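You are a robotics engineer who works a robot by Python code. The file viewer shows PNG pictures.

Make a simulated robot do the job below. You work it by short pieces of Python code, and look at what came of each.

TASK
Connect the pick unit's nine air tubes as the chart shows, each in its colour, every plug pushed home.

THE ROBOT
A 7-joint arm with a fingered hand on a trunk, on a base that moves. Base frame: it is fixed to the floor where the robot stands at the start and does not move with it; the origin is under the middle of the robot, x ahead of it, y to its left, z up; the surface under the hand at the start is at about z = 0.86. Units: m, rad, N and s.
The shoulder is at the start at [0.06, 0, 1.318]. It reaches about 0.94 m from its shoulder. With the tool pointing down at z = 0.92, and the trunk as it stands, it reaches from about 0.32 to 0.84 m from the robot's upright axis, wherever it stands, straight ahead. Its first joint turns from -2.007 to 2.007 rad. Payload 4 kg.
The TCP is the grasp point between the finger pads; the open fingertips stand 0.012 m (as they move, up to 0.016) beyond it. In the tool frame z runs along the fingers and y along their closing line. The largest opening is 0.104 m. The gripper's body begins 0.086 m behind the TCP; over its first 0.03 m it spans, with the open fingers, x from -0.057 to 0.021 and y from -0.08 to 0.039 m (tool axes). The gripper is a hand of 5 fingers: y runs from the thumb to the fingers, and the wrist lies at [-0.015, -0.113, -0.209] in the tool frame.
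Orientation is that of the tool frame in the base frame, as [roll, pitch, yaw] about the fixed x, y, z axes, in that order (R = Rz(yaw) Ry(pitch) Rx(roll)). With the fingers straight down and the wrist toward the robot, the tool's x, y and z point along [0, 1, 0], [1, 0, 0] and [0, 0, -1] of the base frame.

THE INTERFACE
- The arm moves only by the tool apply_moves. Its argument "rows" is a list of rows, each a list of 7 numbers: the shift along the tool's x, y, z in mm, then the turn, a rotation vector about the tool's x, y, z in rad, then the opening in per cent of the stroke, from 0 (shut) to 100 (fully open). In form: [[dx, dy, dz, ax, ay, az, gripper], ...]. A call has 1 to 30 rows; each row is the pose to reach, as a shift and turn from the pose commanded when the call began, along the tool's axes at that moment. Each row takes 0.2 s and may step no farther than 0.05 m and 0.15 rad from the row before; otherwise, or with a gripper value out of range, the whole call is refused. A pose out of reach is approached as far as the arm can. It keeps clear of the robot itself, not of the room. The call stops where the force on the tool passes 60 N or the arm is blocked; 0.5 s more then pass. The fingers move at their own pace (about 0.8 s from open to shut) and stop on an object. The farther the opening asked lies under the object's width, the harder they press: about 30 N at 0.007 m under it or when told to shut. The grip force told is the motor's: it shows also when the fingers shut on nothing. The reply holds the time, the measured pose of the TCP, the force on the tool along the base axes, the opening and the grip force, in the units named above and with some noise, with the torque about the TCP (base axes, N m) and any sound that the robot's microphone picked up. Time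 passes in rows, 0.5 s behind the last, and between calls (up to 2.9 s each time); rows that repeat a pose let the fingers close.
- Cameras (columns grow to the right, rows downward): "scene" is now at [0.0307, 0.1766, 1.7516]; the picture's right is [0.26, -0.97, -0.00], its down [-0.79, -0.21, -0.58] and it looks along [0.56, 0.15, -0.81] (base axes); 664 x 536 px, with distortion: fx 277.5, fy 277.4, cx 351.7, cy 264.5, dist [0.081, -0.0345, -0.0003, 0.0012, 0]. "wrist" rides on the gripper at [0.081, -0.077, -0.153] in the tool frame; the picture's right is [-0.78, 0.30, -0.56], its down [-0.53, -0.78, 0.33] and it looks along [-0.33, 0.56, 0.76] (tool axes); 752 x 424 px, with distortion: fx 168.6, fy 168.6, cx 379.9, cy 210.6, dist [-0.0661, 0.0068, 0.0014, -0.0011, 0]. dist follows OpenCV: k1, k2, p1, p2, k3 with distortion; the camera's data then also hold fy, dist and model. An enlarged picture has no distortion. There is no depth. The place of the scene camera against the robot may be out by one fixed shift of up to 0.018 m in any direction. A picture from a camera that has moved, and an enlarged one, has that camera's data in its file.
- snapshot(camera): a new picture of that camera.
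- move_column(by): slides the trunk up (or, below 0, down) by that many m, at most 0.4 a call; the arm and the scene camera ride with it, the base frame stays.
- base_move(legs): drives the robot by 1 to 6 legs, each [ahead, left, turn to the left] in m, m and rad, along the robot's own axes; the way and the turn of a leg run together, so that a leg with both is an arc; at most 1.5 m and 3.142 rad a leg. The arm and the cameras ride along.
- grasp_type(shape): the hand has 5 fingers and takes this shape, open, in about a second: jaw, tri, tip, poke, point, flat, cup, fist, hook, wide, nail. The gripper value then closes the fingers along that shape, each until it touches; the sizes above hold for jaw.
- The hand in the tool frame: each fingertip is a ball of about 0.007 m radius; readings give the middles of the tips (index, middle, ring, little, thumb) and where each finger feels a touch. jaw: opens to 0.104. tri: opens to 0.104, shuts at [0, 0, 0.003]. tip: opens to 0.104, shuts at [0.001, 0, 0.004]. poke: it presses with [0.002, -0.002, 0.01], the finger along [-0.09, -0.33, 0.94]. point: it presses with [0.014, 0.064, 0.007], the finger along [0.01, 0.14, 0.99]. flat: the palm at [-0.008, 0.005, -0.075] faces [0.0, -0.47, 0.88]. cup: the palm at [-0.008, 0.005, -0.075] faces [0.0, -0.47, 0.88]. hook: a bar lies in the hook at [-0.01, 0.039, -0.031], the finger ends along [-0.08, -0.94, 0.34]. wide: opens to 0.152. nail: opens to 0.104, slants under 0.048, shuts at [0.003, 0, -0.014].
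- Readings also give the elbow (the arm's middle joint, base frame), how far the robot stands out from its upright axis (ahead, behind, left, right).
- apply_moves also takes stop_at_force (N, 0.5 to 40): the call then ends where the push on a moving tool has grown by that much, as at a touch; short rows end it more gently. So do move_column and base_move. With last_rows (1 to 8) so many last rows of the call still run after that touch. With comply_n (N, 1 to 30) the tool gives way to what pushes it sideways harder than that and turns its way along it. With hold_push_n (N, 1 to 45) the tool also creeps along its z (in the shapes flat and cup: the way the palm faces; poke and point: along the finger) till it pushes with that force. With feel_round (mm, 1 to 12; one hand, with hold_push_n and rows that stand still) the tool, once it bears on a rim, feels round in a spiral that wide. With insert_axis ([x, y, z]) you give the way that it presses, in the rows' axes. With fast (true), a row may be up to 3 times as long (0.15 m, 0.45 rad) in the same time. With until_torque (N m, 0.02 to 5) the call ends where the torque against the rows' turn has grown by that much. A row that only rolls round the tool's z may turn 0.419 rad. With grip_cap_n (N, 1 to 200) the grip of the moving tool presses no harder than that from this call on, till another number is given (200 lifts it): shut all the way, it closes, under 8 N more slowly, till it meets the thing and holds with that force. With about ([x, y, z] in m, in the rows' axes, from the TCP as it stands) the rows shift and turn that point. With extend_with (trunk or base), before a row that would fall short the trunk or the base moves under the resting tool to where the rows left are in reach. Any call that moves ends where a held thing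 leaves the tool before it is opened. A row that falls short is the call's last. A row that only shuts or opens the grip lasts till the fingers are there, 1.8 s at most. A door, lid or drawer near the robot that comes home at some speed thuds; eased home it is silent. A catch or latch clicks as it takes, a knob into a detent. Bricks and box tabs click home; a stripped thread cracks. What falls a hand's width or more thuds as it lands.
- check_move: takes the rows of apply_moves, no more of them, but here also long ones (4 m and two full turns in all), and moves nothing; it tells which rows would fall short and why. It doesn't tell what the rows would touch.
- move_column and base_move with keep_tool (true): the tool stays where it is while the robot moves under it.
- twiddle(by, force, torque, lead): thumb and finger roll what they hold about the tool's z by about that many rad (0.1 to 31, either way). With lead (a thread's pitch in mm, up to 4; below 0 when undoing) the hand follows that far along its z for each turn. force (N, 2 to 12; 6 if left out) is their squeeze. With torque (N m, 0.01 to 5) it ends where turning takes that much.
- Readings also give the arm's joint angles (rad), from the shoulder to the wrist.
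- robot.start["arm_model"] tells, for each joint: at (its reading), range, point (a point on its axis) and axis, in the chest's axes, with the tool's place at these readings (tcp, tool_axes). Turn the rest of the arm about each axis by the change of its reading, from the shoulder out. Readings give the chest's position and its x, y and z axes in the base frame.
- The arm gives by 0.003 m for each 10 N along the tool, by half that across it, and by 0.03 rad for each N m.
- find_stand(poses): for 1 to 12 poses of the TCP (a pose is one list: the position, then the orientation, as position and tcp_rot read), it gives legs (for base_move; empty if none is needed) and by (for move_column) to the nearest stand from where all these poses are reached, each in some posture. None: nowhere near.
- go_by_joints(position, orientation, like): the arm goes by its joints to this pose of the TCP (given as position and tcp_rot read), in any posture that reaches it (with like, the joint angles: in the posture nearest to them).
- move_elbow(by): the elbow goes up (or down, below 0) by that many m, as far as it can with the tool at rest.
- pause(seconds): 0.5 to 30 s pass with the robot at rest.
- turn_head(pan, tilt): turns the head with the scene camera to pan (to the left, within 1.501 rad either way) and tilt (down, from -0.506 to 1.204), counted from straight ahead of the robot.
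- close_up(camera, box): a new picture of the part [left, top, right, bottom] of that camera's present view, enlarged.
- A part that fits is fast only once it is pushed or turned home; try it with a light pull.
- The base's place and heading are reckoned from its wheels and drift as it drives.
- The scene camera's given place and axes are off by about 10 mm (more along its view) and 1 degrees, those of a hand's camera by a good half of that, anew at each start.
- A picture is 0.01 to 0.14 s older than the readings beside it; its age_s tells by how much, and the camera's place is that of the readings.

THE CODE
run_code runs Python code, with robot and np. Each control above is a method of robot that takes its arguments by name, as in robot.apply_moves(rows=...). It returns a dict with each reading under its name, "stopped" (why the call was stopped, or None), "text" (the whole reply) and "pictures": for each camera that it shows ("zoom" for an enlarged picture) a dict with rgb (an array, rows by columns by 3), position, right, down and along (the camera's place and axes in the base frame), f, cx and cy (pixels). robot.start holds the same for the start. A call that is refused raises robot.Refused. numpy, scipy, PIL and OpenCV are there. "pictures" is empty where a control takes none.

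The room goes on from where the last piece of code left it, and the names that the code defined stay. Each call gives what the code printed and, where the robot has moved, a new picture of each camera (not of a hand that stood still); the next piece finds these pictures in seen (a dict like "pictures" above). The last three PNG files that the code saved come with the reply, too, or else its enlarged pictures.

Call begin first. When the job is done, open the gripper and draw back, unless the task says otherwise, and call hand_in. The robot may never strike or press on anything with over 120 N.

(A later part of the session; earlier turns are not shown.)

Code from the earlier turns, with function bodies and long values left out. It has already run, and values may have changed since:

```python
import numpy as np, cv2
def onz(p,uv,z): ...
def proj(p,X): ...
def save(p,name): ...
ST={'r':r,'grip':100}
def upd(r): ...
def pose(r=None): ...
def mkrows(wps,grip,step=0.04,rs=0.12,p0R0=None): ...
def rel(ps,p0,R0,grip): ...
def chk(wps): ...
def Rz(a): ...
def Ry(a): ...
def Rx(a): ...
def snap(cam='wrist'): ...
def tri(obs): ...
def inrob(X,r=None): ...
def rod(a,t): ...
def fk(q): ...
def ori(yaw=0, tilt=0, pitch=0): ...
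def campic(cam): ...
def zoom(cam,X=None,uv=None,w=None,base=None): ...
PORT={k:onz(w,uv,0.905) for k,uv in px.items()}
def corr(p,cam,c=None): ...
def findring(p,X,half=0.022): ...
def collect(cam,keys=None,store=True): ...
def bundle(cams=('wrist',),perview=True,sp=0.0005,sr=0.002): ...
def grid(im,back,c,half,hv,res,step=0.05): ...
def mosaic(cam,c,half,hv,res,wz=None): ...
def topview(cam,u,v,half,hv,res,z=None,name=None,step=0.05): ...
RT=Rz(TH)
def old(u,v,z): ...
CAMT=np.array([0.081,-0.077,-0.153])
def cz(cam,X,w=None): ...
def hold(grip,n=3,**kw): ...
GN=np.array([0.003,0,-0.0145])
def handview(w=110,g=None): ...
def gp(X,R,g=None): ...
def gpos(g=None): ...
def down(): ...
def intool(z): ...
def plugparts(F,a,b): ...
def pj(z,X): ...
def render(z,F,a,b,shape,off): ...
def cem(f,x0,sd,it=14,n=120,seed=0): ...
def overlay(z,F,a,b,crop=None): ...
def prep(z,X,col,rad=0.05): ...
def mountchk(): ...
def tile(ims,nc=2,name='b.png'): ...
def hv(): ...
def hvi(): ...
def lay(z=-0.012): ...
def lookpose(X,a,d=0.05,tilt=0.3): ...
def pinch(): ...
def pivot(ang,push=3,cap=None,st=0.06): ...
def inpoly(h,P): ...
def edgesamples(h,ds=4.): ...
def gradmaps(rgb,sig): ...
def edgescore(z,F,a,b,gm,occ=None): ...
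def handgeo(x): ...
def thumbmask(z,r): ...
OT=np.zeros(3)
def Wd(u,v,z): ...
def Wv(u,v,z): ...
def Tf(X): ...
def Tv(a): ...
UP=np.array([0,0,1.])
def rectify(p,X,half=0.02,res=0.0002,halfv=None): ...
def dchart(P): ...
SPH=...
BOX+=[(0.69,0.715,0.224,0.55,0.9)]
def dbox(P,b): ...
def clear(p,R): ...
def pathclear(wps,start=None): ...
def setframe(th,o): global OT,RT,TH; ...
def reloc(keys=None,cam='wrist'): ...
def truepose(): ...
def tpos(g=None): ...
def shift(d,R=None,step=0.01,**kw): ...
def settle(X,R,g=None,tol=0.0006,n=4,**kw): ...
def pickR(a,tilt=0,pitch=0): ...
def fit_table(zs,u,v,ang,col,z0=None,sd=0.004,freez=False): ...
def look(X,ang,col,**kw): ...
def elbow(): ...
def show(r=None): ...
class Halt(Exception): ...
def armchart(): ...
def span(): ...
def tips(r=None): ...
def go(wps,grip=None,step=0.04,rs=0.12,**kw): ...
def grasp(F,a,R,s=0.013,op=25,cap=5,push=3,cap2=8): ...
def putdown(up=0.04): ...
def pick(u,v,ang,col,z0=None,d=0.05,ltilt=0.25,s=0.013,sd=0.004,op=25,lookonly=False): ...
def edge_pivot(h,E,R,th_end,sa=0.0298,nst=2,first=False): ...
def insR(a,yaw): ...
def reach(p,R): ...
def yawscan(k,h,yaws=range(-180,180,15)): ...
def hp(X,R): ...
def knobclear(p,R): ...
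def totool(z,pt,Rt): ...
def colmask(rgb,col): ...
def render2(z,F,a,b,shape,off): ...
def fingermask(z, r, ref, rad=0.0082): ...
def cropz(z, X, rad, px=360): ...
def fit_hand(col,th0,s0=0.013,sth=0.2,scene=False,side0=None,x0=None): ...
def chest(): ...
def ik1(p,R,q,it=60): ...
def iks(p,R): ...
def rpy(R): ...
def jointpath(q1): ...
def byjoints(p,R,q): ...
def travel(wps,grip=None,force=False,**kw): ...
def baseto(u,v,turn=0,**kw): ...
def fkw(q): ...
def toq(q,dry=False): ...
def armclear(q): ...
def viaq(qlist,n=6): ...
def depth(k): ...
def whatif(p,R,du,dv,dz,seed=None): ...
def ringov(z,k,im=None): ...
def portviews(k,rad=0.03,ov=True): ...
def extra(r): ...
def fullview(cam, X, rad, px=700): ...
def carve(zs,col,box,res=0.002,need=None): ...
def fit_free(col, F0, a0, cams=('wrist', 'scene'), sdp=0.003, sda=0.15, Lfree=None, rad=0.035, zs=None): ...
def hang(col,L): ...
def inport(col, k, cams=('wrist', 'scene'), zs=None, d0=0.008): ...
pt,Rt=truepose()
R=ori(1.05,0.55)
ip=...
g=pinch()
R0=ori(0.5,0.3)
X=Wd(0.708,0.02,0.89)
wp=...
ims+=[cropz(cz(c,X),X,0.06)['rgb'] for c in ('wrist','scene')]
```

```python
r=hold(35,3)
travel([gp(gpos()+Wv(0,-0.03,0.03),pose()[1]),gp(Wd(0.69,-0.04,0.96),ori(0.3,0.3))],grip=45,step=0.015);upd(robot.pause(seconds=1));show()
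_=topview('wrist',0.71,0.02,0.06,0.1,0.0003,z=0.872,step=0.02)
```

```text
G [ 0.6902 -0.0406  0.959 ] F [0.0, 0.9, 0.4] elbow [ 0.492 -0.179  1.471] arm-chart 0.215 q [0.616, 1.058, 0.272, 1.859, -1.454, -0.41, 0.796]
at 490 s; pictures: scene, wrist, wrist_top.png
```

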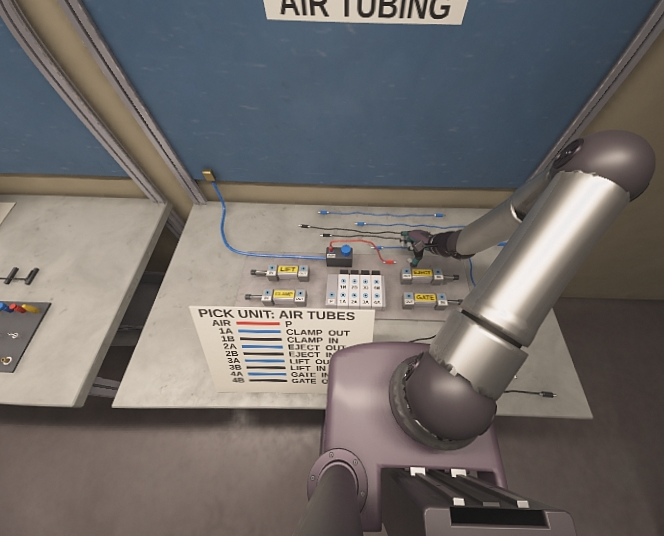

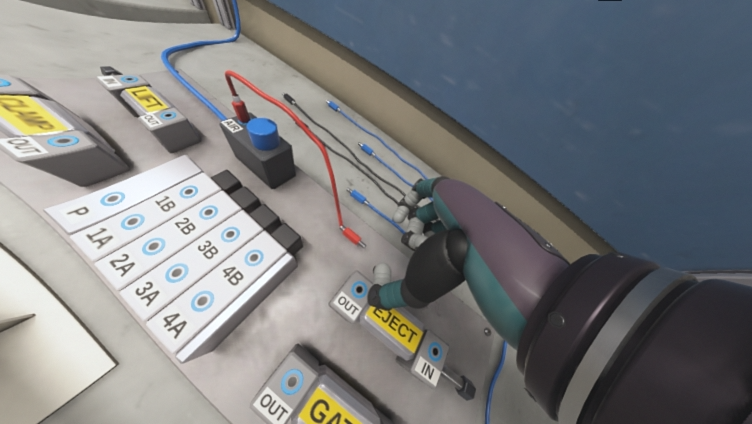

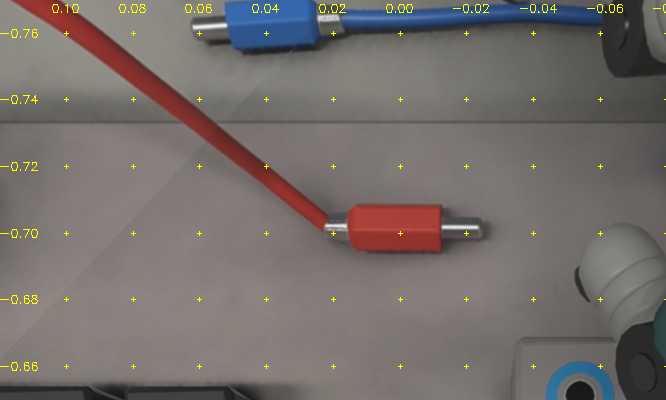

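```python
def edge_pivot(E,R,ths,col,sa=0.0222,rad=0.0062):
    ims=[];h=ST['h']
    for it,th_end in enumerate(np.radians(ths)):
        pc=pinch();O=h['F']+((pc-h['F'])@h['a'])*h['a'];s=(h['F']-O)@h['a'];L=max(sa-s,0.009)
        def e_tool(th,gap=0):
            a=np.array([-np.sin(th),0,np.cos(th)]);n=np.array([np.cos(th),0,np.sin(th)])
            return O-L*a+(rad+gap)*n
        th0=h['th']
        if th0<th_end+0.1: break
        if it==0: settle(E,R,g=e_tool(th0,0.010),tol=0.001,n=2)
        settle(E,R,g=e_tool(th0,0.002),stop_at_force=3,tol=0.0008,n=3)
        pt,Rt=truepose();pm,Rm=pose();bias=(pm+Rm@O)-(pt+Rt@O);Rb=Rm@Rt.T@R
        wps=[gp(E+bias-R@(e_tool(t)-O),Rb,O) for t in np.linspace(th0,th_end,9)[1:]]
        r=go(wps,step=0.004,stop_at_force=10);tips()
        if r['stopped']: print(r['stopped'][:60])
        pt,Rt=truepose();print('edge in tool',((Rt.T@(E-pt)-O)*1000).round(1),'aim',((e_tool(th_end)-O)*1000).round(1))
        if not span(): ims.append(hvi());tile(ims,4);raise Halt('lost in pivot')
        h=fit_hand(col,th_end+0.35*(th0-th_end),s0=s+0.001);ST['h']=h;ims.append(h['im'])
    return ims
ims=pick(0.7015,0.001,-90,'red',z0=0.872,s=0.009)
R=ori(0);E=Wd(0.612,0.0265,0.9145)
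travel([gp(gpos()+[0,0,0.055],R),gp(E+Wv(0,-0.014,0.025),R)],step=0.02,n=12)
ST['h']=fit_hand('red',ST['h']['th'],s0=ST['h']['s'])
ims+=edge_pivot(E,R,[50,22],'red');tile(ims,4)
```

```text
fit mid [0.7036 0.0004 0.872 ] ang -90.4 el 0.0 score 0.72 401
w 0.0089 gf 4.9 F [0.4, -1.1, 2.5] i [3.0, 9.9, -13.4] t [3.6, -13.9, -14.3] touch [4.0, 7.7, -11.9] [3.5, -8.8, -12.2] 
G-C [-2.7 -0.7  5.6]
w 0.0067 gf 5.4 F [-0.2, 0.2, -1.1] i [3.8, 8.4, -13.2] t [3.6, -13.9, -14.3] touch [2.3, 4.3, -10.1] [2.7, -8.3, -11.4] 
w 0.0055 gf 8.4 F [-0.8, 0.8, 0.3] i [3.7, 9.1, -12.6] t [3.5, -13.3, -14.3] touch [1.0, 4.1, -9.0] [2.9, -8.6, -9.0] 
hand fit: s 8.6 theta 97.4 side -0.1 roll 28.6 off [-0.5 -0.8  4. ] tip [-17.3  -3.  -12.2] score 573 spread 0.1mm 
hand fit: s 8.6 theta 98.3 side -0.5 roll 27.0 off [-0.6 -0.7  4.1] tip [-17.1  -3.2 -12.7] score 533 spread 0.6mm 
w 0.007 gf 7.9 F [0.8, -2.4, 5.6] i [3.0, 8.3, -14.4] t [3.5, -13.3, -14.3] touch [2.4, 4.9, -9.9] [2.7, -8.9, -10.6] 
edge in tool [14.5 -0.7 -1.5] aim [14.4  0.  -4. ]
hand fit: s 9.1 theta 62.7 side -0.5 roll 4.3 off [ 0.9 -0.2  1.8] tip [-14.6  -2.9  -2.9] score 411 spread 0.1mm 
w 0.0038 gf 8.1 F [3.6, -7.4, 1.4] i [4.0, 6.6, -13.0] t [1.2, -12.6, -15.6] touch [8.2, 2.3, -9.3] [5.8, -6.7, -9.8] 
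edge in tool [ 15.7  -0.4 -11.5] aim [10.7  0.  -9.8]
hand fit: s 10.9 theta 25.2 side 2.2 roll -20.2 off [ 2.4 -0.   1.1] tip [-4.7 -2.1  7.6] score 182 spread 0.4mm
at 516 s; pictures: scene, wrist, b.png
```

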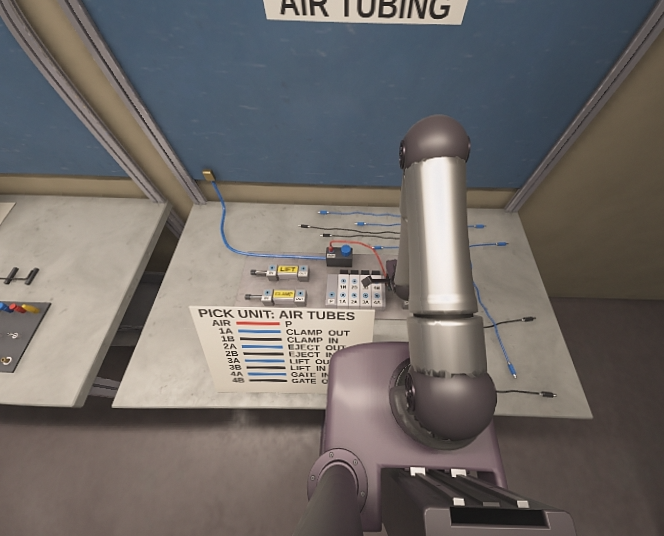

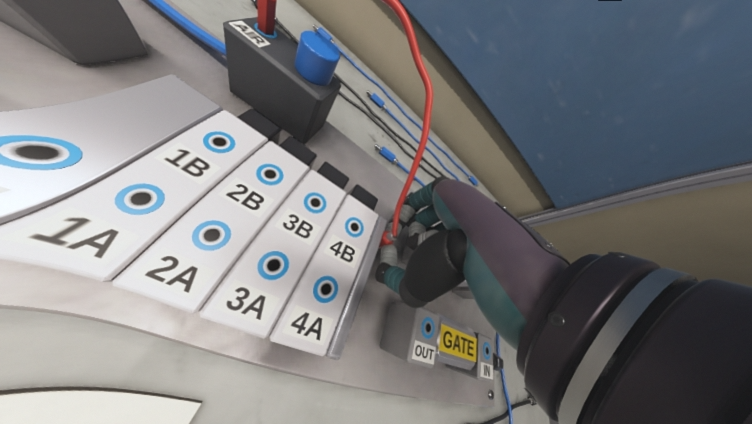

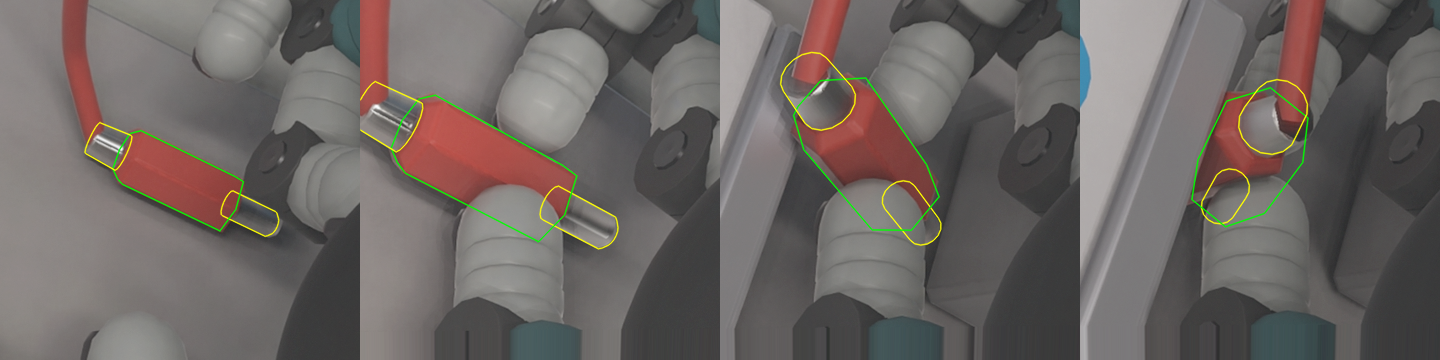

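```python
BOX[4]=(0.485,0.735,-0.265,0.515,0.870)
r=shift(Wv(0,-0.008,0),step=0.003);tips()
if span():
    h=fit_hand('red',0.45,s0=0.011);ST['h']=h;tile([h['im'],hvi()])
else: tile([hvi()])
```

```text
w 0.001 gf 7.8 F [2.0, -2.2, -0.6] i [5.1, 4.1, -15.1] t [3.6, -8.5, -16.5] touch [7.6, -0.1, -15.0] [8.0, -6.9, -16.2] 
hand fit: s 9.6 theta 25.9 side 0.2 roll -8.7 off [4.6 0.2 2.2] tip [-0.5 -1.9  5.9] score 101 spread 1.5mm
at 517 s; pictures: scene, wrist, b.png
```

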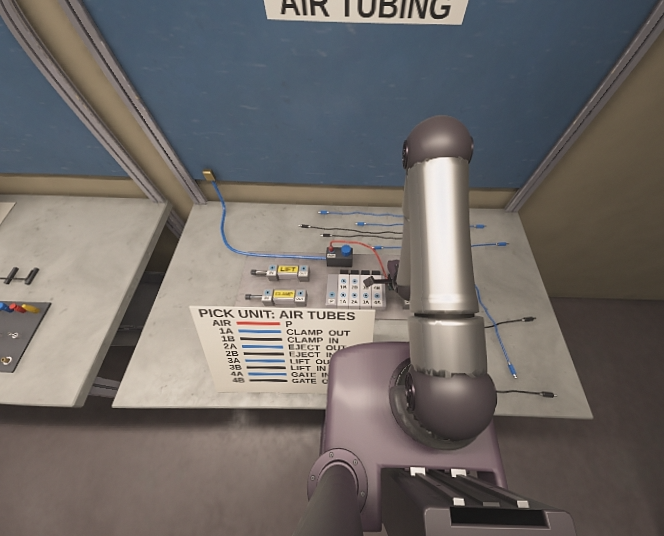

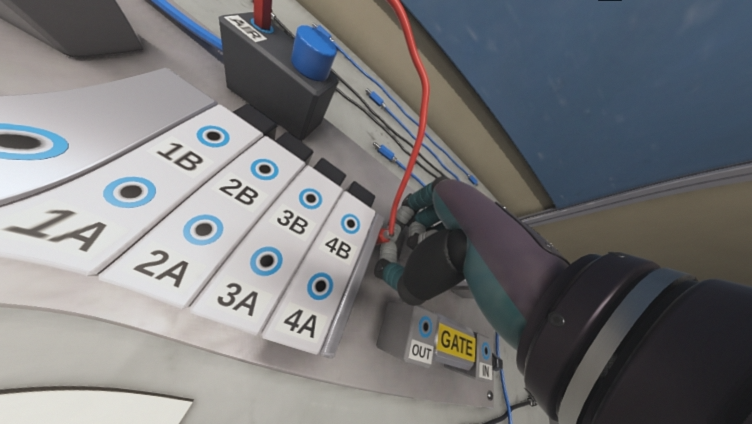

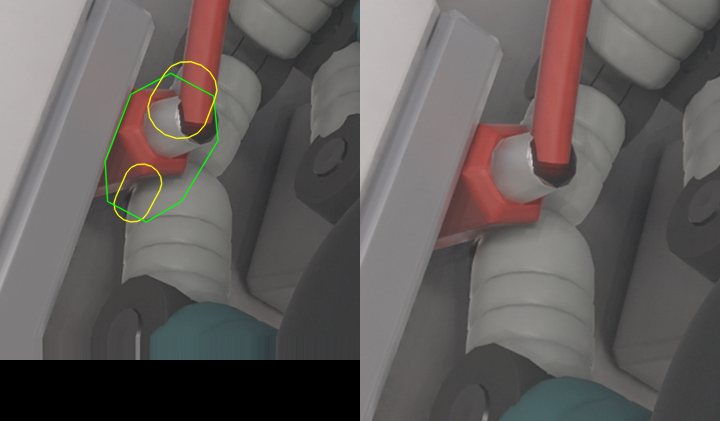

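```python
r=hold(25,4)
travel([gp(gpos()+Wv(0,-0.012,0.03),pose()[1]),gp(Wd(0.63,-0.07,0.97),ori(0.3,0.35))],grip=45,step=0.012,force=True);upd(robot.pause(seconds=0.5));show()
X=Wd(0.61,0.015,0.895);zs=[cz(c,X) for c in ('wrist','scene')]
tile([cropz(z,X,0.045,450)['rgb'] for z in zs])
```

```text
G [ 0.6304 -0.0678  0.9708] F [0.0, 0.0, 0.1] elbow [ 0.483 -0.169  1.493] arm-chart 0.217 q [0.602, 0.988, 0.075, 1.984, -1.484, -0.63, 0.792]
at 522 s; pictures: scene, wrist, b.png
```

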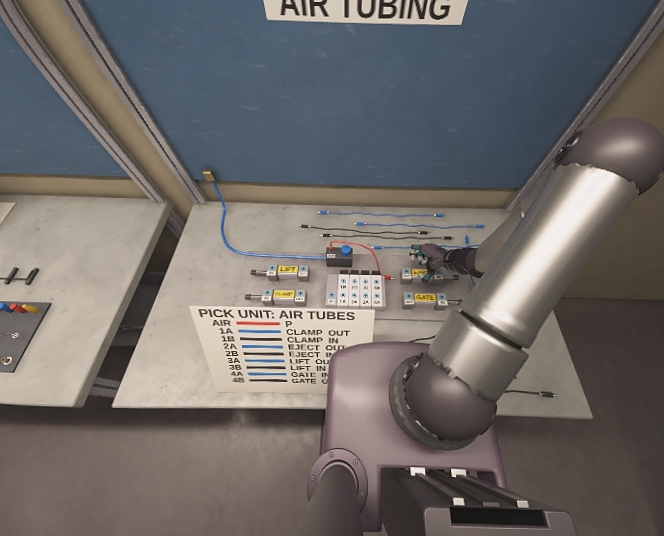

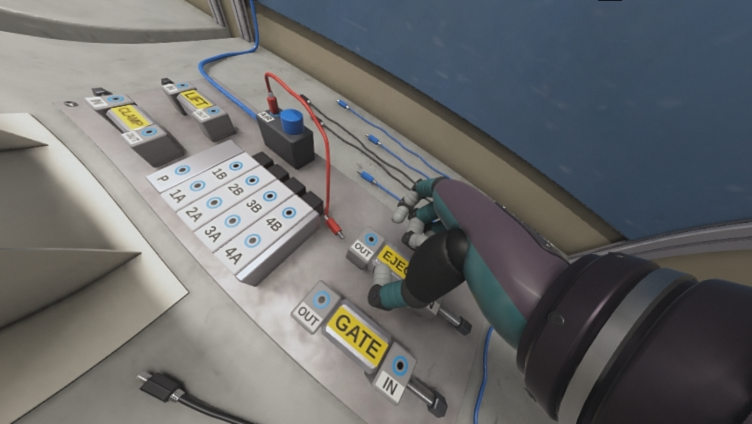

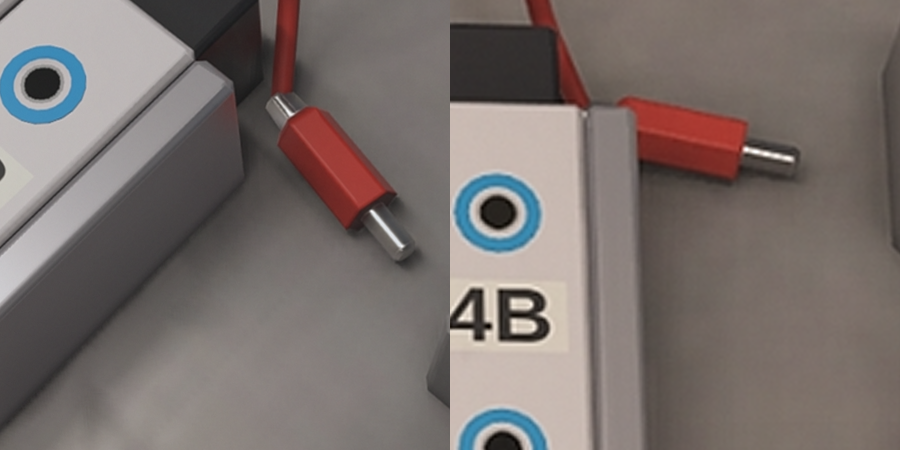

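```python
zc=[cropz(z,Wd(0.638,0.008,0.876),0.035) for z in zs]
F,a,b=fit_table(zc[:1],0.638,0.008,-100,'red',z0=0.876)
tile([overlay(z,F,a,b) for z in zc])
def worst(p,R,n=3):
    Q=(p+SPH[:,:3]@R.T-OT)@RT;D=np.array([dbox(Q,b_)-SPH[:,3] for b_ in BOX]);D[4,:3]=9;i=np.argsort(D.ravel())[:n]
    return [(int(k//len(SPH)),int(k%len(SPH)),round(float(D.ravel()[k]),4)) for k in i]
for tl in (0,0.1,0.2,0.3):
    for s in (0.012,0.015):
        R=pickR(a,tl);p,_=gp(F-s*a+[0,0,0.0015],R);print(tl,s,worst(p,R),clear(p,R)['chart'])
```

```text
fit mid [0.6404 0.013  0.876 ] ang -106.0 el 0.0 score 0.71 324
0 0.012 [(0, 7, -0.0083), (9, 15, -0.008), (0, 6, -0.0059)] 0.055
0 0.015 [(0, 6, -0.0088), (0, 7, -0.0085), (9, 15, -0.008)] 0.055
0.1 0.012 [(0, 7, -0.0086), (9, 15, -0.0068), (0, 6, -0.0064)] 0.054
0.1 0.015 [(0, 6, -0.009), (0, 7, -0.0086), (9, 15, -0.0068)] 0.054
0.2 0.012 [(0, 7, -0.0091), (0, 6, -0.007), (9, 15, -0.0024)] 0.056
0.2 0.015 [(0, 7, -0.0091), (0, 6, -0.009), (9, 15, -0.0023)] 0.057
0.3 0.012 [(0, 7, -0.0101), (0, 6, -0.0075), (0, 1, 0.0018)] 0.062
0.3 0.015 [(0, 7, -0.0101), (0, 6, -0.009), (0, 1, -0.0011)] 0.063
at 522 s; pictures: b.png
```

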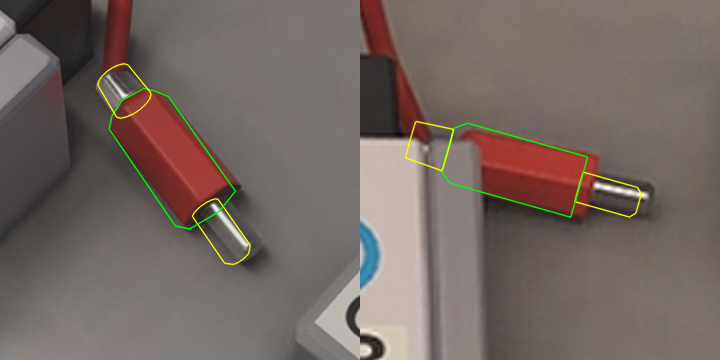

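```python
def tubepoint(zs,col,C0,rad=0.014):
    c=Tf(C0);g=carve(zs,col,(c[0]-rad,c[0]+rad,c[1]-rad,c[1]+rad,c[2]-rad,c[2]+rad),res=0.0007)
    g=g[np.linalg.norm(g-c,axis=1)<rad];m=g.mean(0);u_,s_,vt=np.linalg.svd(g-m,full_matrices=False);t=vt[0]*(-1 if vt[0][2]>0 else 1)
    print('tube pt',m,'dir',t.round(2),'n',len(g),'spread',(s_/np.sqrt(len(g))*1000).round(1));return Wd(*m),Wv(*t)
X=Wd(0.66,0.06,0.93);zs=[fullview('wrist',X,0.1)]
travel([gp(Wd(0.70,-0.03,0.99),ori(1.1,0.4))]);zs+=[fullview('wrist',X,0.1),fullview('scene',X,0.1)]
g=carve(zs,'red',(0.62,0.72,0.0,0.14,0.87,1.02))
for z_ in np.arange(0.88,1.0,0.01):
    m=abs(g[:,2]-z_)<0.002
    if m.any(): print('%.2f'%z_,m.sum(),g[m].mean(0),g[m].std(0))
tile([z['rgb'] for z in zs[:2]])
```

```text
0.88 87 [0.6402 0.0137 0.88  ] [0.005  0.0101 0.    ]
0.89 43 [0.6406 0.0159 0.89  ] [0.0079 0.0133 0.    ]
0.90 10 [0.6596 0.0424 0.9   ] [0.002 0.002 0.   ]
0.91 10 [0.6626 0.0452 0.91  ] [0.0018 0.0022 0.    ]
0.92 9 [0.6647 0.0476 0.92  ] [0.0019 0.0021 0.    ]
0.93 11 [0.6684 0.0513 0.93  ] [0.0019 0.0021 0.    ]
0.94 11 [0.6715 0.054  0.94  ] [0.0024 0.0023 0.    ]
0.95 13 [0.6755 0.058  0.95  ] [0.0024 0.0026 0.    ]
0.96 16 [0.6795 0.0631 0.96  ] [0.003  0.0031 0.    ]
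0.97 21 [0.6855 0.0721 0.97  ] [0.0035 0.005  0.    ]
0.98 28 [0.6886 0.0828 0.98  ] [0.0029 0.0068 0.    ]
0.99 25 [0.6891 0.096  0.99  ] [0.0021 0.0054 0.    ]
at 525 s; pictures: scene, wrist, b.png
```

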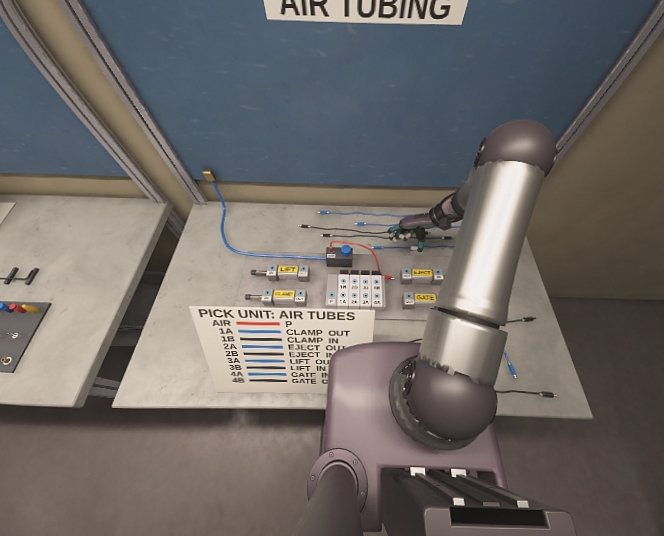

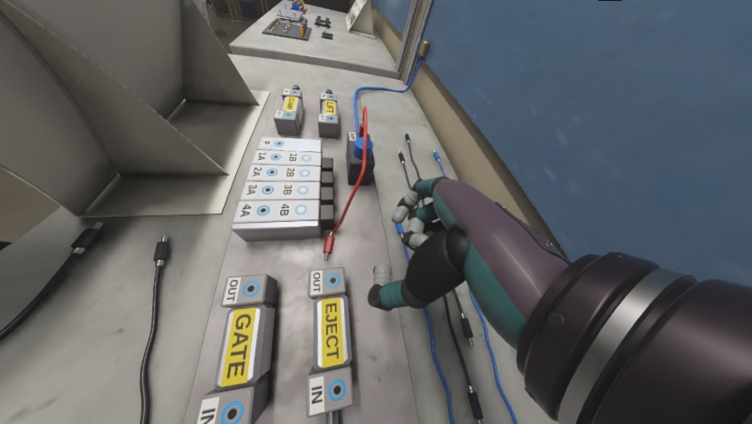

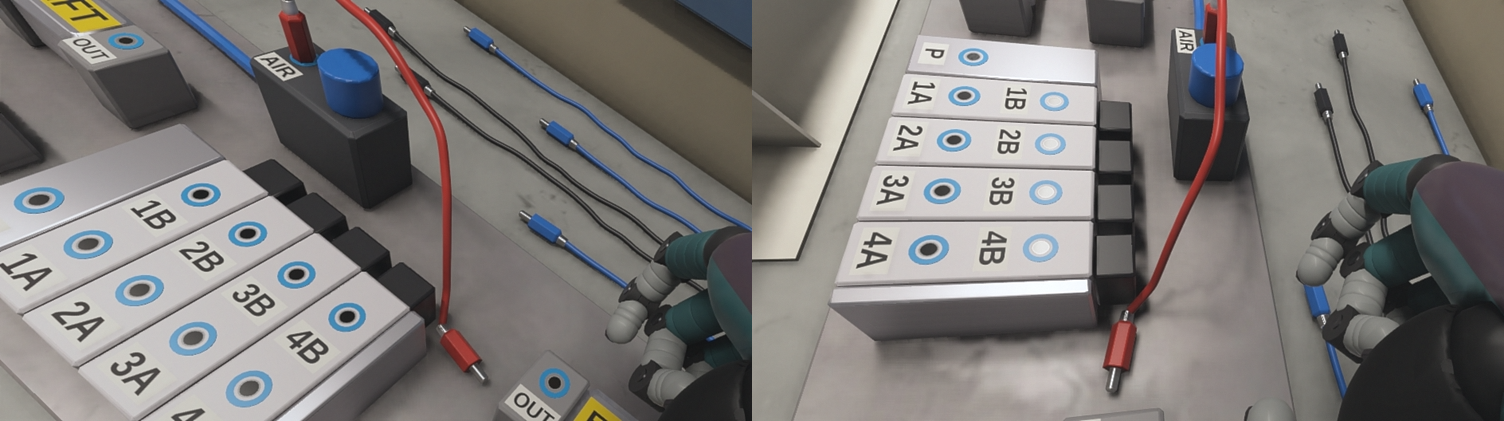

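```python
def tubegrab(C,t,yaw,tilt=0,app=None):
    R=ori(yaw,tilt);n=np.cross(R[:,1],t);n/=np.linalg.norm(n);n*=np.sign(-n@R[:,0]) 
    g=GN+[0,-0.002,0]
    travel([gp(C+n*0.04+[0,0,0.025],R,g),gp(C+n*0.02,R,g)],grip=25)
    settle(C,R,g=g,stop_at_force=3,tol=0.0008)
    r=hold(0,4,grip_cap_n=10);f=np.array(r['fingertips']);print('tip gap %.1f'%(np.linalg.norm(f[0]-f[4])*1000));return R
C,t=tubepoint(zs,'red',Wd(0.669,0.052,0.932))
R=tubegrab(C,t,-0.3);ims=[hvi()]
travel([gp(C+[0,0,0.05],R),gp(Wd(0.70,0.04,0.985),ori(-0.1,-0.1))],step=0.015);upd(robot.pause(seconds=1))
X=Wd(0.70,0.03,0.9);ims+=[cropz(fullview('wrist',X,0.06),X,0.06)['rgb']]
travel([gp(Wd(0.706,0.04,0.96),ori(0,-0.15)),gp(Wd(0.708,0.055,0.925),ori(0,-0.2))],step=0.008,n=20)
r=hold(35,3)
travel([gp(gpos()+Wv(0,-0.035,0.02),pose()[1]),gp(Wd(0.69,-0.04,0.97),ori(0.3,0.3))],grip=45,step=0.015);upd(robot.pause(seconds=1));show()
tile(ims)
_=topview('wrist',0.70,0.02,0.06,0.1,0.0003,z=0.876,step=0.02)
```

```text
tube pt [0.6689 0.0516 0.9322] dir [-0.29 -0.28 -0.91] n 2971 spread [7.9 2.5 1.2]
tip gap 15.3
G [ 0.6895 -0.0394  0.9701] F [-0.2, -0.5, -0.4] elbow [ 0.456 -0.231  1.458] arm-chart 0.215 q [0.815, 1.103, 0.515, 1.874, -1.574, -0.216, 0.784]
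at 547 s; pictures: scene, wrist, b.png, wrist_top.png
```

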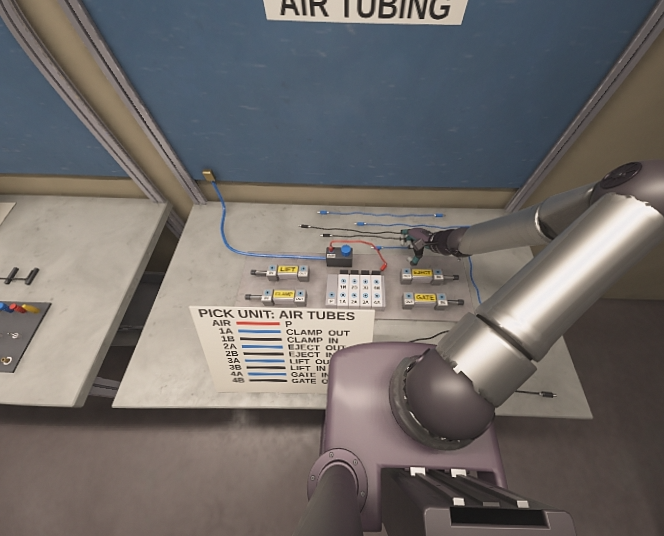

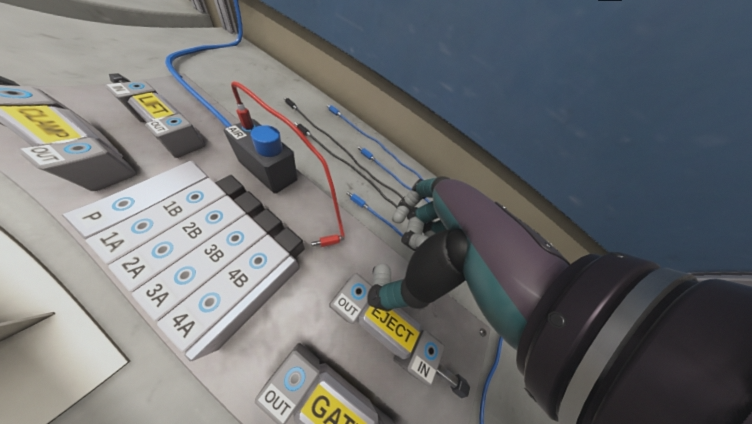

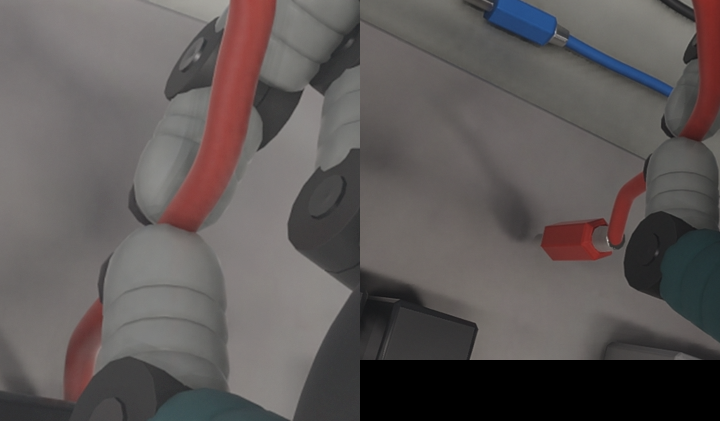

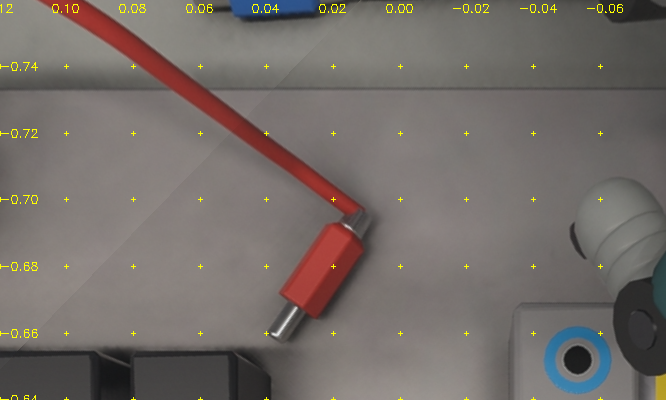

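```python
X=Wd(0.679,0.023,0.876)
F,a,b,im=look(X,147,'red',z0=0.876);tile([im])
R=pickR(-a)
for s in (0.012,0.016,0.019): print(s,worst(*gp(F-s*a+[0,0,0.0015],R)))
for y in (2.2,2.5,2.8,3.14):
    print(y,chk([gp(F-0.015*a+[0,0,0.03],R),gp(Wd(0.70,0.01,0.93),ori(1.7)),gp(Wd(0.70,0.0,0.92),ori(y)),gp(Wd(0.70,0.0,0.878),ori(y))]).split('\nfing')[0],worst(*gp(Wd(0.70,0.0,0.878),ori(y))))
```

```text
fit mid [0.6787 0.0232 0.876 ] ang 145.4 el 0.0 score 0.74 399
0.012 [(9, 7, 0.0037), (4, 6, 0.004), (9, 6, 0.0118)]
0.016 [(9, 7, 0.0016), (4, 6, 0.004), (9, 6, 0.0095)]
0.019 [(9, 7, -0.0), (4, 6, 0.004), (9, 6, 0.008)]
2.2 every row is in reach [(4, 6, 0.0045), (1, 3, 0.0137), (4, 9, 0.0175)]
2.5 every row is in reach [(4, 6, 0.0045), (1, 3, 0.0089), (4, 9, 0.0175)]
2.8 every row is in reach [(4, 6, 0.0057), (4, 9, 0.0175), (1, 3, 0.0182)]
3.14 every row is in reach [(4, 6, 0.0067), (4, 9, 0.0175), (1, 12, 0.0192)]
at 547 s; pictures: scene, wrist, b.png
```

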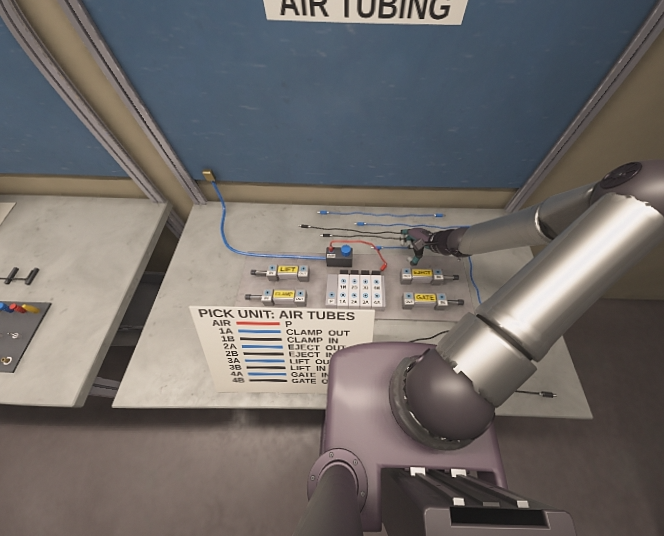

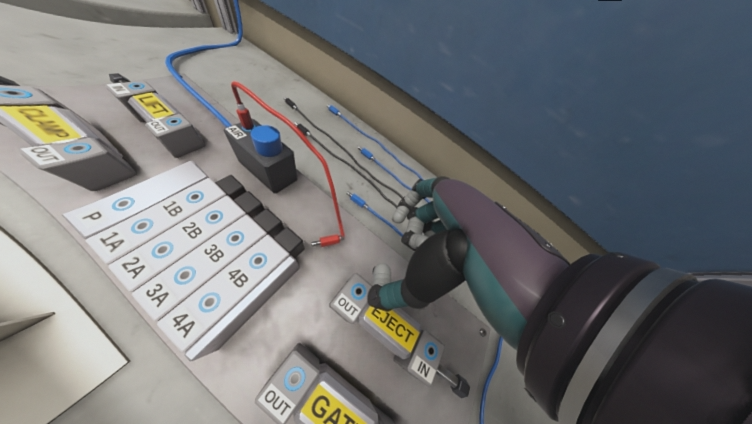

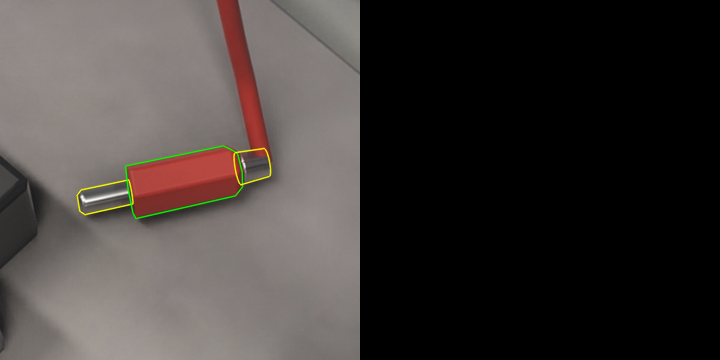

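```python
X=Wd(0.70,0.04,0.92);zs=[fullview('wrist',X,0.07)]
travel([gp(Wd(0.74,-0.03,0.98),ori(1.1,0.4))]);zs+=[fullview('wrist',X,0.07),fullview('scene',X,0.07)]
g=carve(zs,'red',(0.66,0.74,-0.01,0.1,0.885,0.96))
for z_ in np.arange(0.89,0.95,0.01):
    m=abs(g[:,2]-z_)<0.002
    if m.any(): print('%.2f'%z_,m.sum(),g[m].mean(0),g[m].std(0))
m=abs(g[:,2]-0.903)<0.003
C,t=tubepoint(zs,'red',Wd(*g[m].mean(0)),0.011)
travel([gp(Wd(0.70,-0.04,0.96),ori(0.2,0.1))])
R=tubegrab(C,t,0.1);ims=[hvi()]
travel([gp(C+[0,0,0.05],R),gp(Wd(0.708,0.02,0.95),ori(0.1,-0.15))],step=0.015);upd(robot.pause(seconds=1))
X=Wd(0.70,0.02,0.9);ims+=[cropz(fullview(c,X,0.06),X,0.06)['rgb'] for c in ('wrist','scene')];tile(ims,3);show()
```

```text
0.89 159 [0.6809 0.0202 0.89  ] [0.0112 0.0045 0.001 ]
0.90 80 [0.6805 0.0206 0.8999] [0.0126 0.0056 0.001 ]
0.91 29 [0.691  0.0274 0.9098] [0.0149 0.0089 0.001 ]
0.92 19 [0.704  0.0388 0.9201] [0.0016 0.002  0.001 ]
0.93 17 [0.7045 0.0426 0.9301] [0.0015 0.0021 0.001 ]
0.94 19 [0.706  0.0485 0.9401] [0.0016 0.0022 0.001 ]
tube pt [0.6772 0.0181 0.8996] dir [ 0.6  -0.07 -0.8 ] n 3133 spread [4.7 3.5 1.8]
tip gap 9.9
G [0.7082 0.0196 0.9502] F [-0.9, -0.3, 0.1] elbow [ 0.463 -0.274  1.277] arm-chart 0.108 q [0.89, 1.637, 1.112, 1.977, -2.555, 1.077, 1.325]
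at 563 s; pictures: scene, wrist, b.png
```

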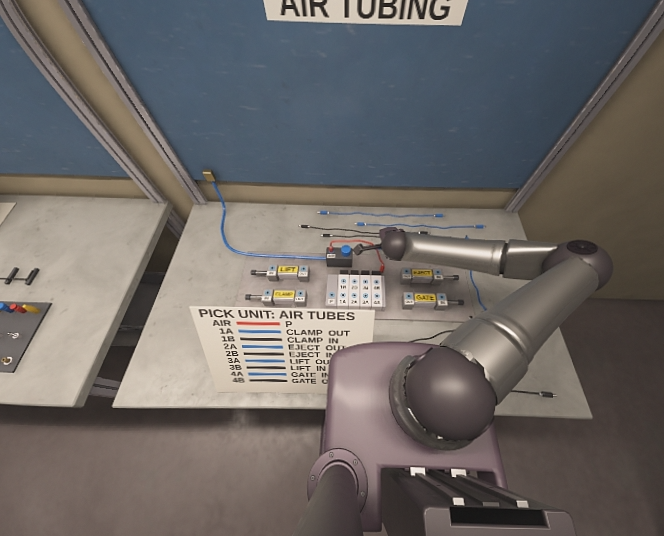

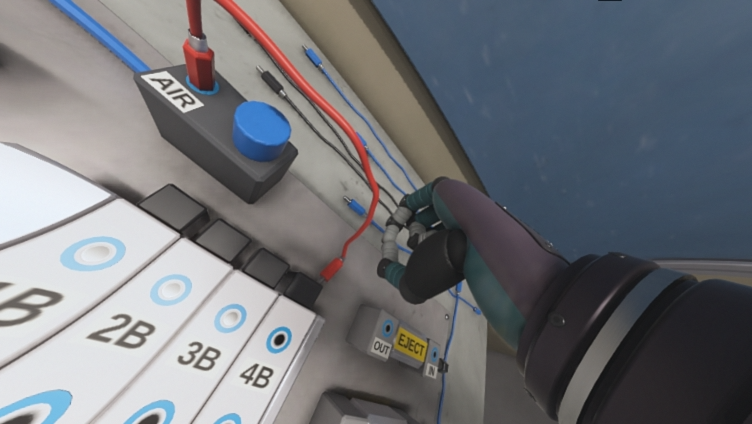

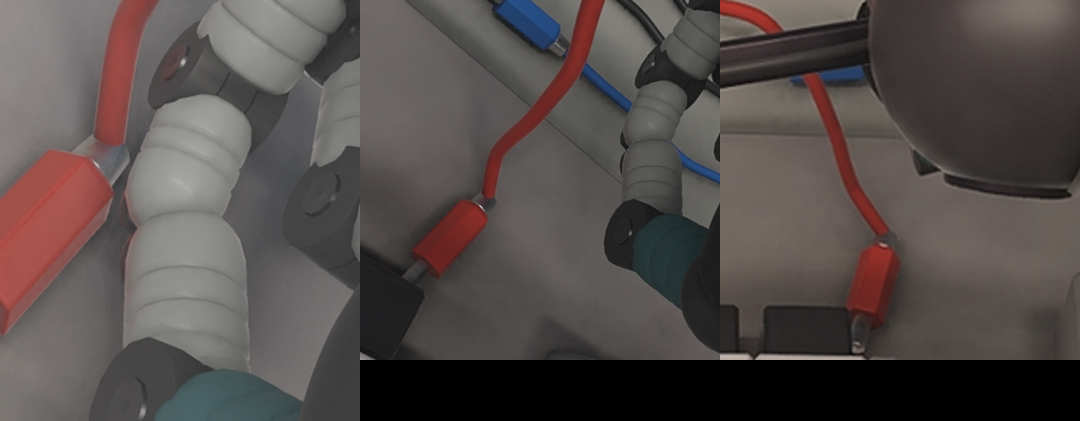

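```python
import inspect
print(BOX);print(SPH.shape if hasattr(SPH,'shape') else SPH); print(np.round(SPH,3) if hasattr(SPH,'shape') else '')
print(GN,CAMT)
hold(25,2)
shift(np.array([0,0,0.10]),step=0.03)
show()
tg=gp(Wd(0.62,-0.03,1.22),ori(0.2,0.1))
s=iks(*tg);print(s)
```

```text
[(0.516, 0.626, 0.026, 0.216, 0.9155), (0.626, 0.646, 0.04, 0.176, 0.908), (0.669, 0.72, 0.134, 0.226, 0.9353), (0.685, 0.717, 0.141, 0.173, 0.957), (0.485, 0.735, -0.265, 0.515, 0.87), (0.524, 0.5675, -0.168, -0.033, 0.9145), (0.524, 0.5675, 0.283, 0.418, 0.9145), (0.536, 0.556, -0.226, -0.168, 0.902), (0.536, 0.556, 0.418, 0.476, 0.902), (0.614, 0.6575, -0.168, -0.033, 0.9145), (0.614, 0.6575, 0.283, 0.418, 0.9145), (0.626, 0.646, -0.226, -0.168, 0.902), (0.626, 0.646, 0.418, 0.476, 0.902), (0.69, 0.715, 0.224, 0.55, 0.9)]
(25, 4)
[[ 0.003  0.018 -0.014  0.008]
 [ 0.002 -0.018 -0.015  0.008]
 [ 0.004  0.035 -0.016  0.008]
 [ 0.006  0.05  -0.038  0.008]
 [ 0.008  0.04  -0.062  0.009]
 [ 0.01   0.03  -0.086  0.011]
 [ 0.002 -0.043 -0.02   0.009]
 [ 0.002 -0.05  -0.056  0.012]
 [ 0.    -0.042 -0.08   0.018]
 [-0.011  0.03  -0.032  0.008]
 [-0.011  0.014 -0.035  0.008]
 [-0.011 -0.002 -0.038  0.008]
 [-0.029  0.028 -0.038  0.008]
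 [-0.028  0.013 -0.041  0.008]
 [-0.027 -0.002 -0.044  0.008]
 [-0.046  0.025 -0.048  0.008]
 [-0.04  -0.002 -0.052  0.008]
 [-0.047  0.022 -0.088  0.012]
 [-0.02   0.025 -0.088  0.013]
 [ 0.    -0.01  -0.105  0.024]
 [-0.034 -0.01  -0.105  0.024]
 [-0.017 -0.045 -0.125  0.036]
 [-0.015 -0.071 -0.153  0.045]
 [-0.015 -0.113 -0.209  0.055]
 [ 0.085 -0.084 -0.162  0.033]]
[ 0.003   0.     -0.0145] [ 0.081 -0.077 -0.153]
G [0.7071 0.0214 1.0494] F [-0.9, 0.2, -0.1] elbow [ 0.449 -0.282  1.342] arm-chart 0.149 q [0.934, 1.449, 1.314, 2.08, -2.279, 1.143, 1.232] 
[array([ 1.5425,  0.3102,  1.3691,  2.2302,  0.1633,  0.2926, -0.5796]), array([ 0.6461,  0.0883,  0.3533,  2.2301,  0.9042,  0.4339, -1.2285]), array([ 0.3461,  0.0831,  0.0415,  2.2301,  0.9499,  0.4548, -1.2649]), array([-0.0959,  0.0906, -0.4179,  2.2301,  1.0113,  0.487 , -1.3125]), array([-0.9946,  0.5531, -1.5482,  2.23  ,  1.4549,  0.963 , -1.5611]), array([ 0.0821,  0.0853, -0.2328,  2.23  , -2.1559, -0.4734,  1.8486]), array([ 1.5913,  0.4258,  1.472 ,  2.2299,  2.8623, -0.2998,  2.9643])]
at 566 s; pictures: scene, wrist
```

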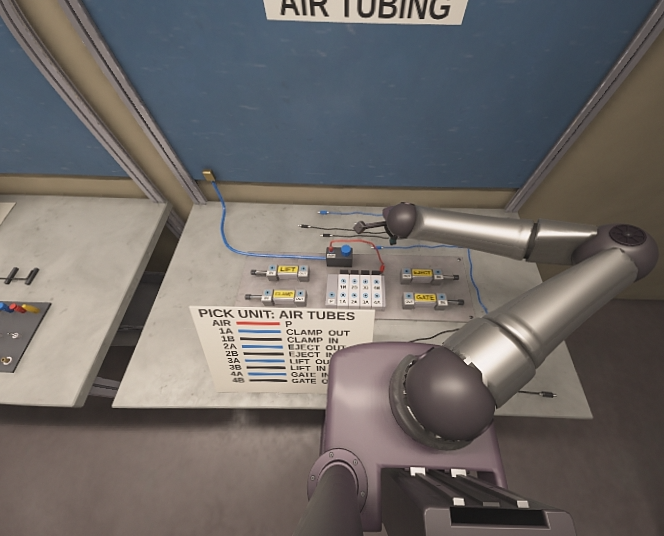

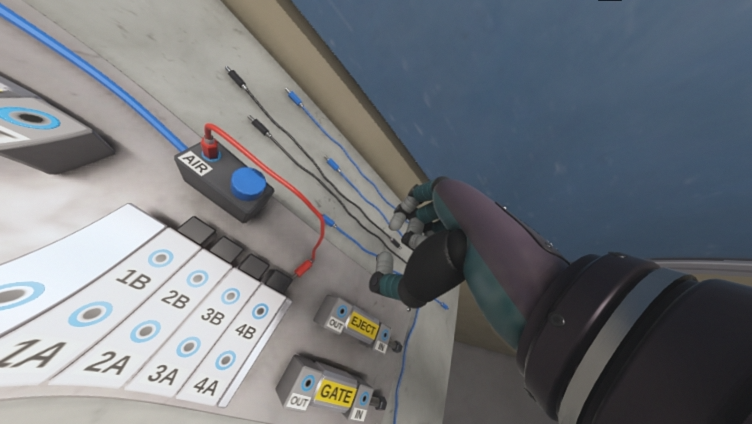

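```python
tg=gp(Wd(0.66,-0.02,1.17),ori(0.3,-0.1))
s=iks(*tg);print(np.round(s,2))
qs=[q for q in s if q[4]<0 and q[5]<0];print(qs)
if qs:
    print(jointpath(qs[0]))
```

```text
[[ 0.75  0.33  0.66  2.19  0.17  0.06 -0.68]
 [ 0.63  0.3   0.52  2.19  0.73  0.08 -1.22]
 [ 0.21  0.27  0.06  2.19  1.28  0.19 -1.7 ]
 [-0.11  0.28 -0.29  2.19  1.4   0.27 -1.79]
 [ 0.05  0.27 -0.12  2.19 -1.79 -0.23  1.38]
 [ 0.48  0.28  0.35  2.19 -2.09 -0.12  1.63]
 [ 0.81  0.34  0.73  2.19  2.86 -0.07  2.9 ]]
[array([ 0.051 ,  0.268 , -0.119 ,  2.1939, -1.7928, -0.2306,  1.3843]), array([ 0.4798,  0.2819,  0.3539,  2.1939, -2.0909, -0.1214,  1.626 ])]
{'chart': 0.08, 'wall': 0.207, 'table': 0.119, 'unit': 0.07, 'plugs': 0.135}
at 566 s; pictures: none, as the robot has not moved
```

```python
shift(np.array([0,0,0.08]),step=0.03)
r=byjoints(*tg,qs[0]);show()
travel([gp(Wd(0.68,-0.02,1.04),ori(0.3,-0.25))]);show()
X=Wd(.68,.06,.90)
z1=fullview('wrist',X,0.13);z2=fullview('scene',X,0.13)
tile([z1['rgb'],z2['rgb']],2)
```

```text
G [ 0.6607 -0.0192  1.1695] F [-0.3, 0.6, -0.4] elbow [ 0.334 -0.008  1.637] arm-chart 0.217 q [0.065, 0.267, -0.103, 2.196, -1.785, -0.227, 1.374] 
G [ 0.6607 -0.0192  1.1695] F [-0.3, 0.6, -0.4] elbow [ 0.334 -0.008  1.637] arm-chart 0.217 q [0.065, 0.267, -0.103, 2.196, -1.785, -0.227, 1.374] 
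G [ 0.6796 -0.0208  1.0395] F [-0.2, -0.2, 0.8] elbow [0.468 0.08  1.555] arm-chart 0.138 q [-0.344, 0.756, -0.466, 2.171, -0.513, -0.494, 0.269]
at 573 s; pictures: scene, wrist, b.png
```

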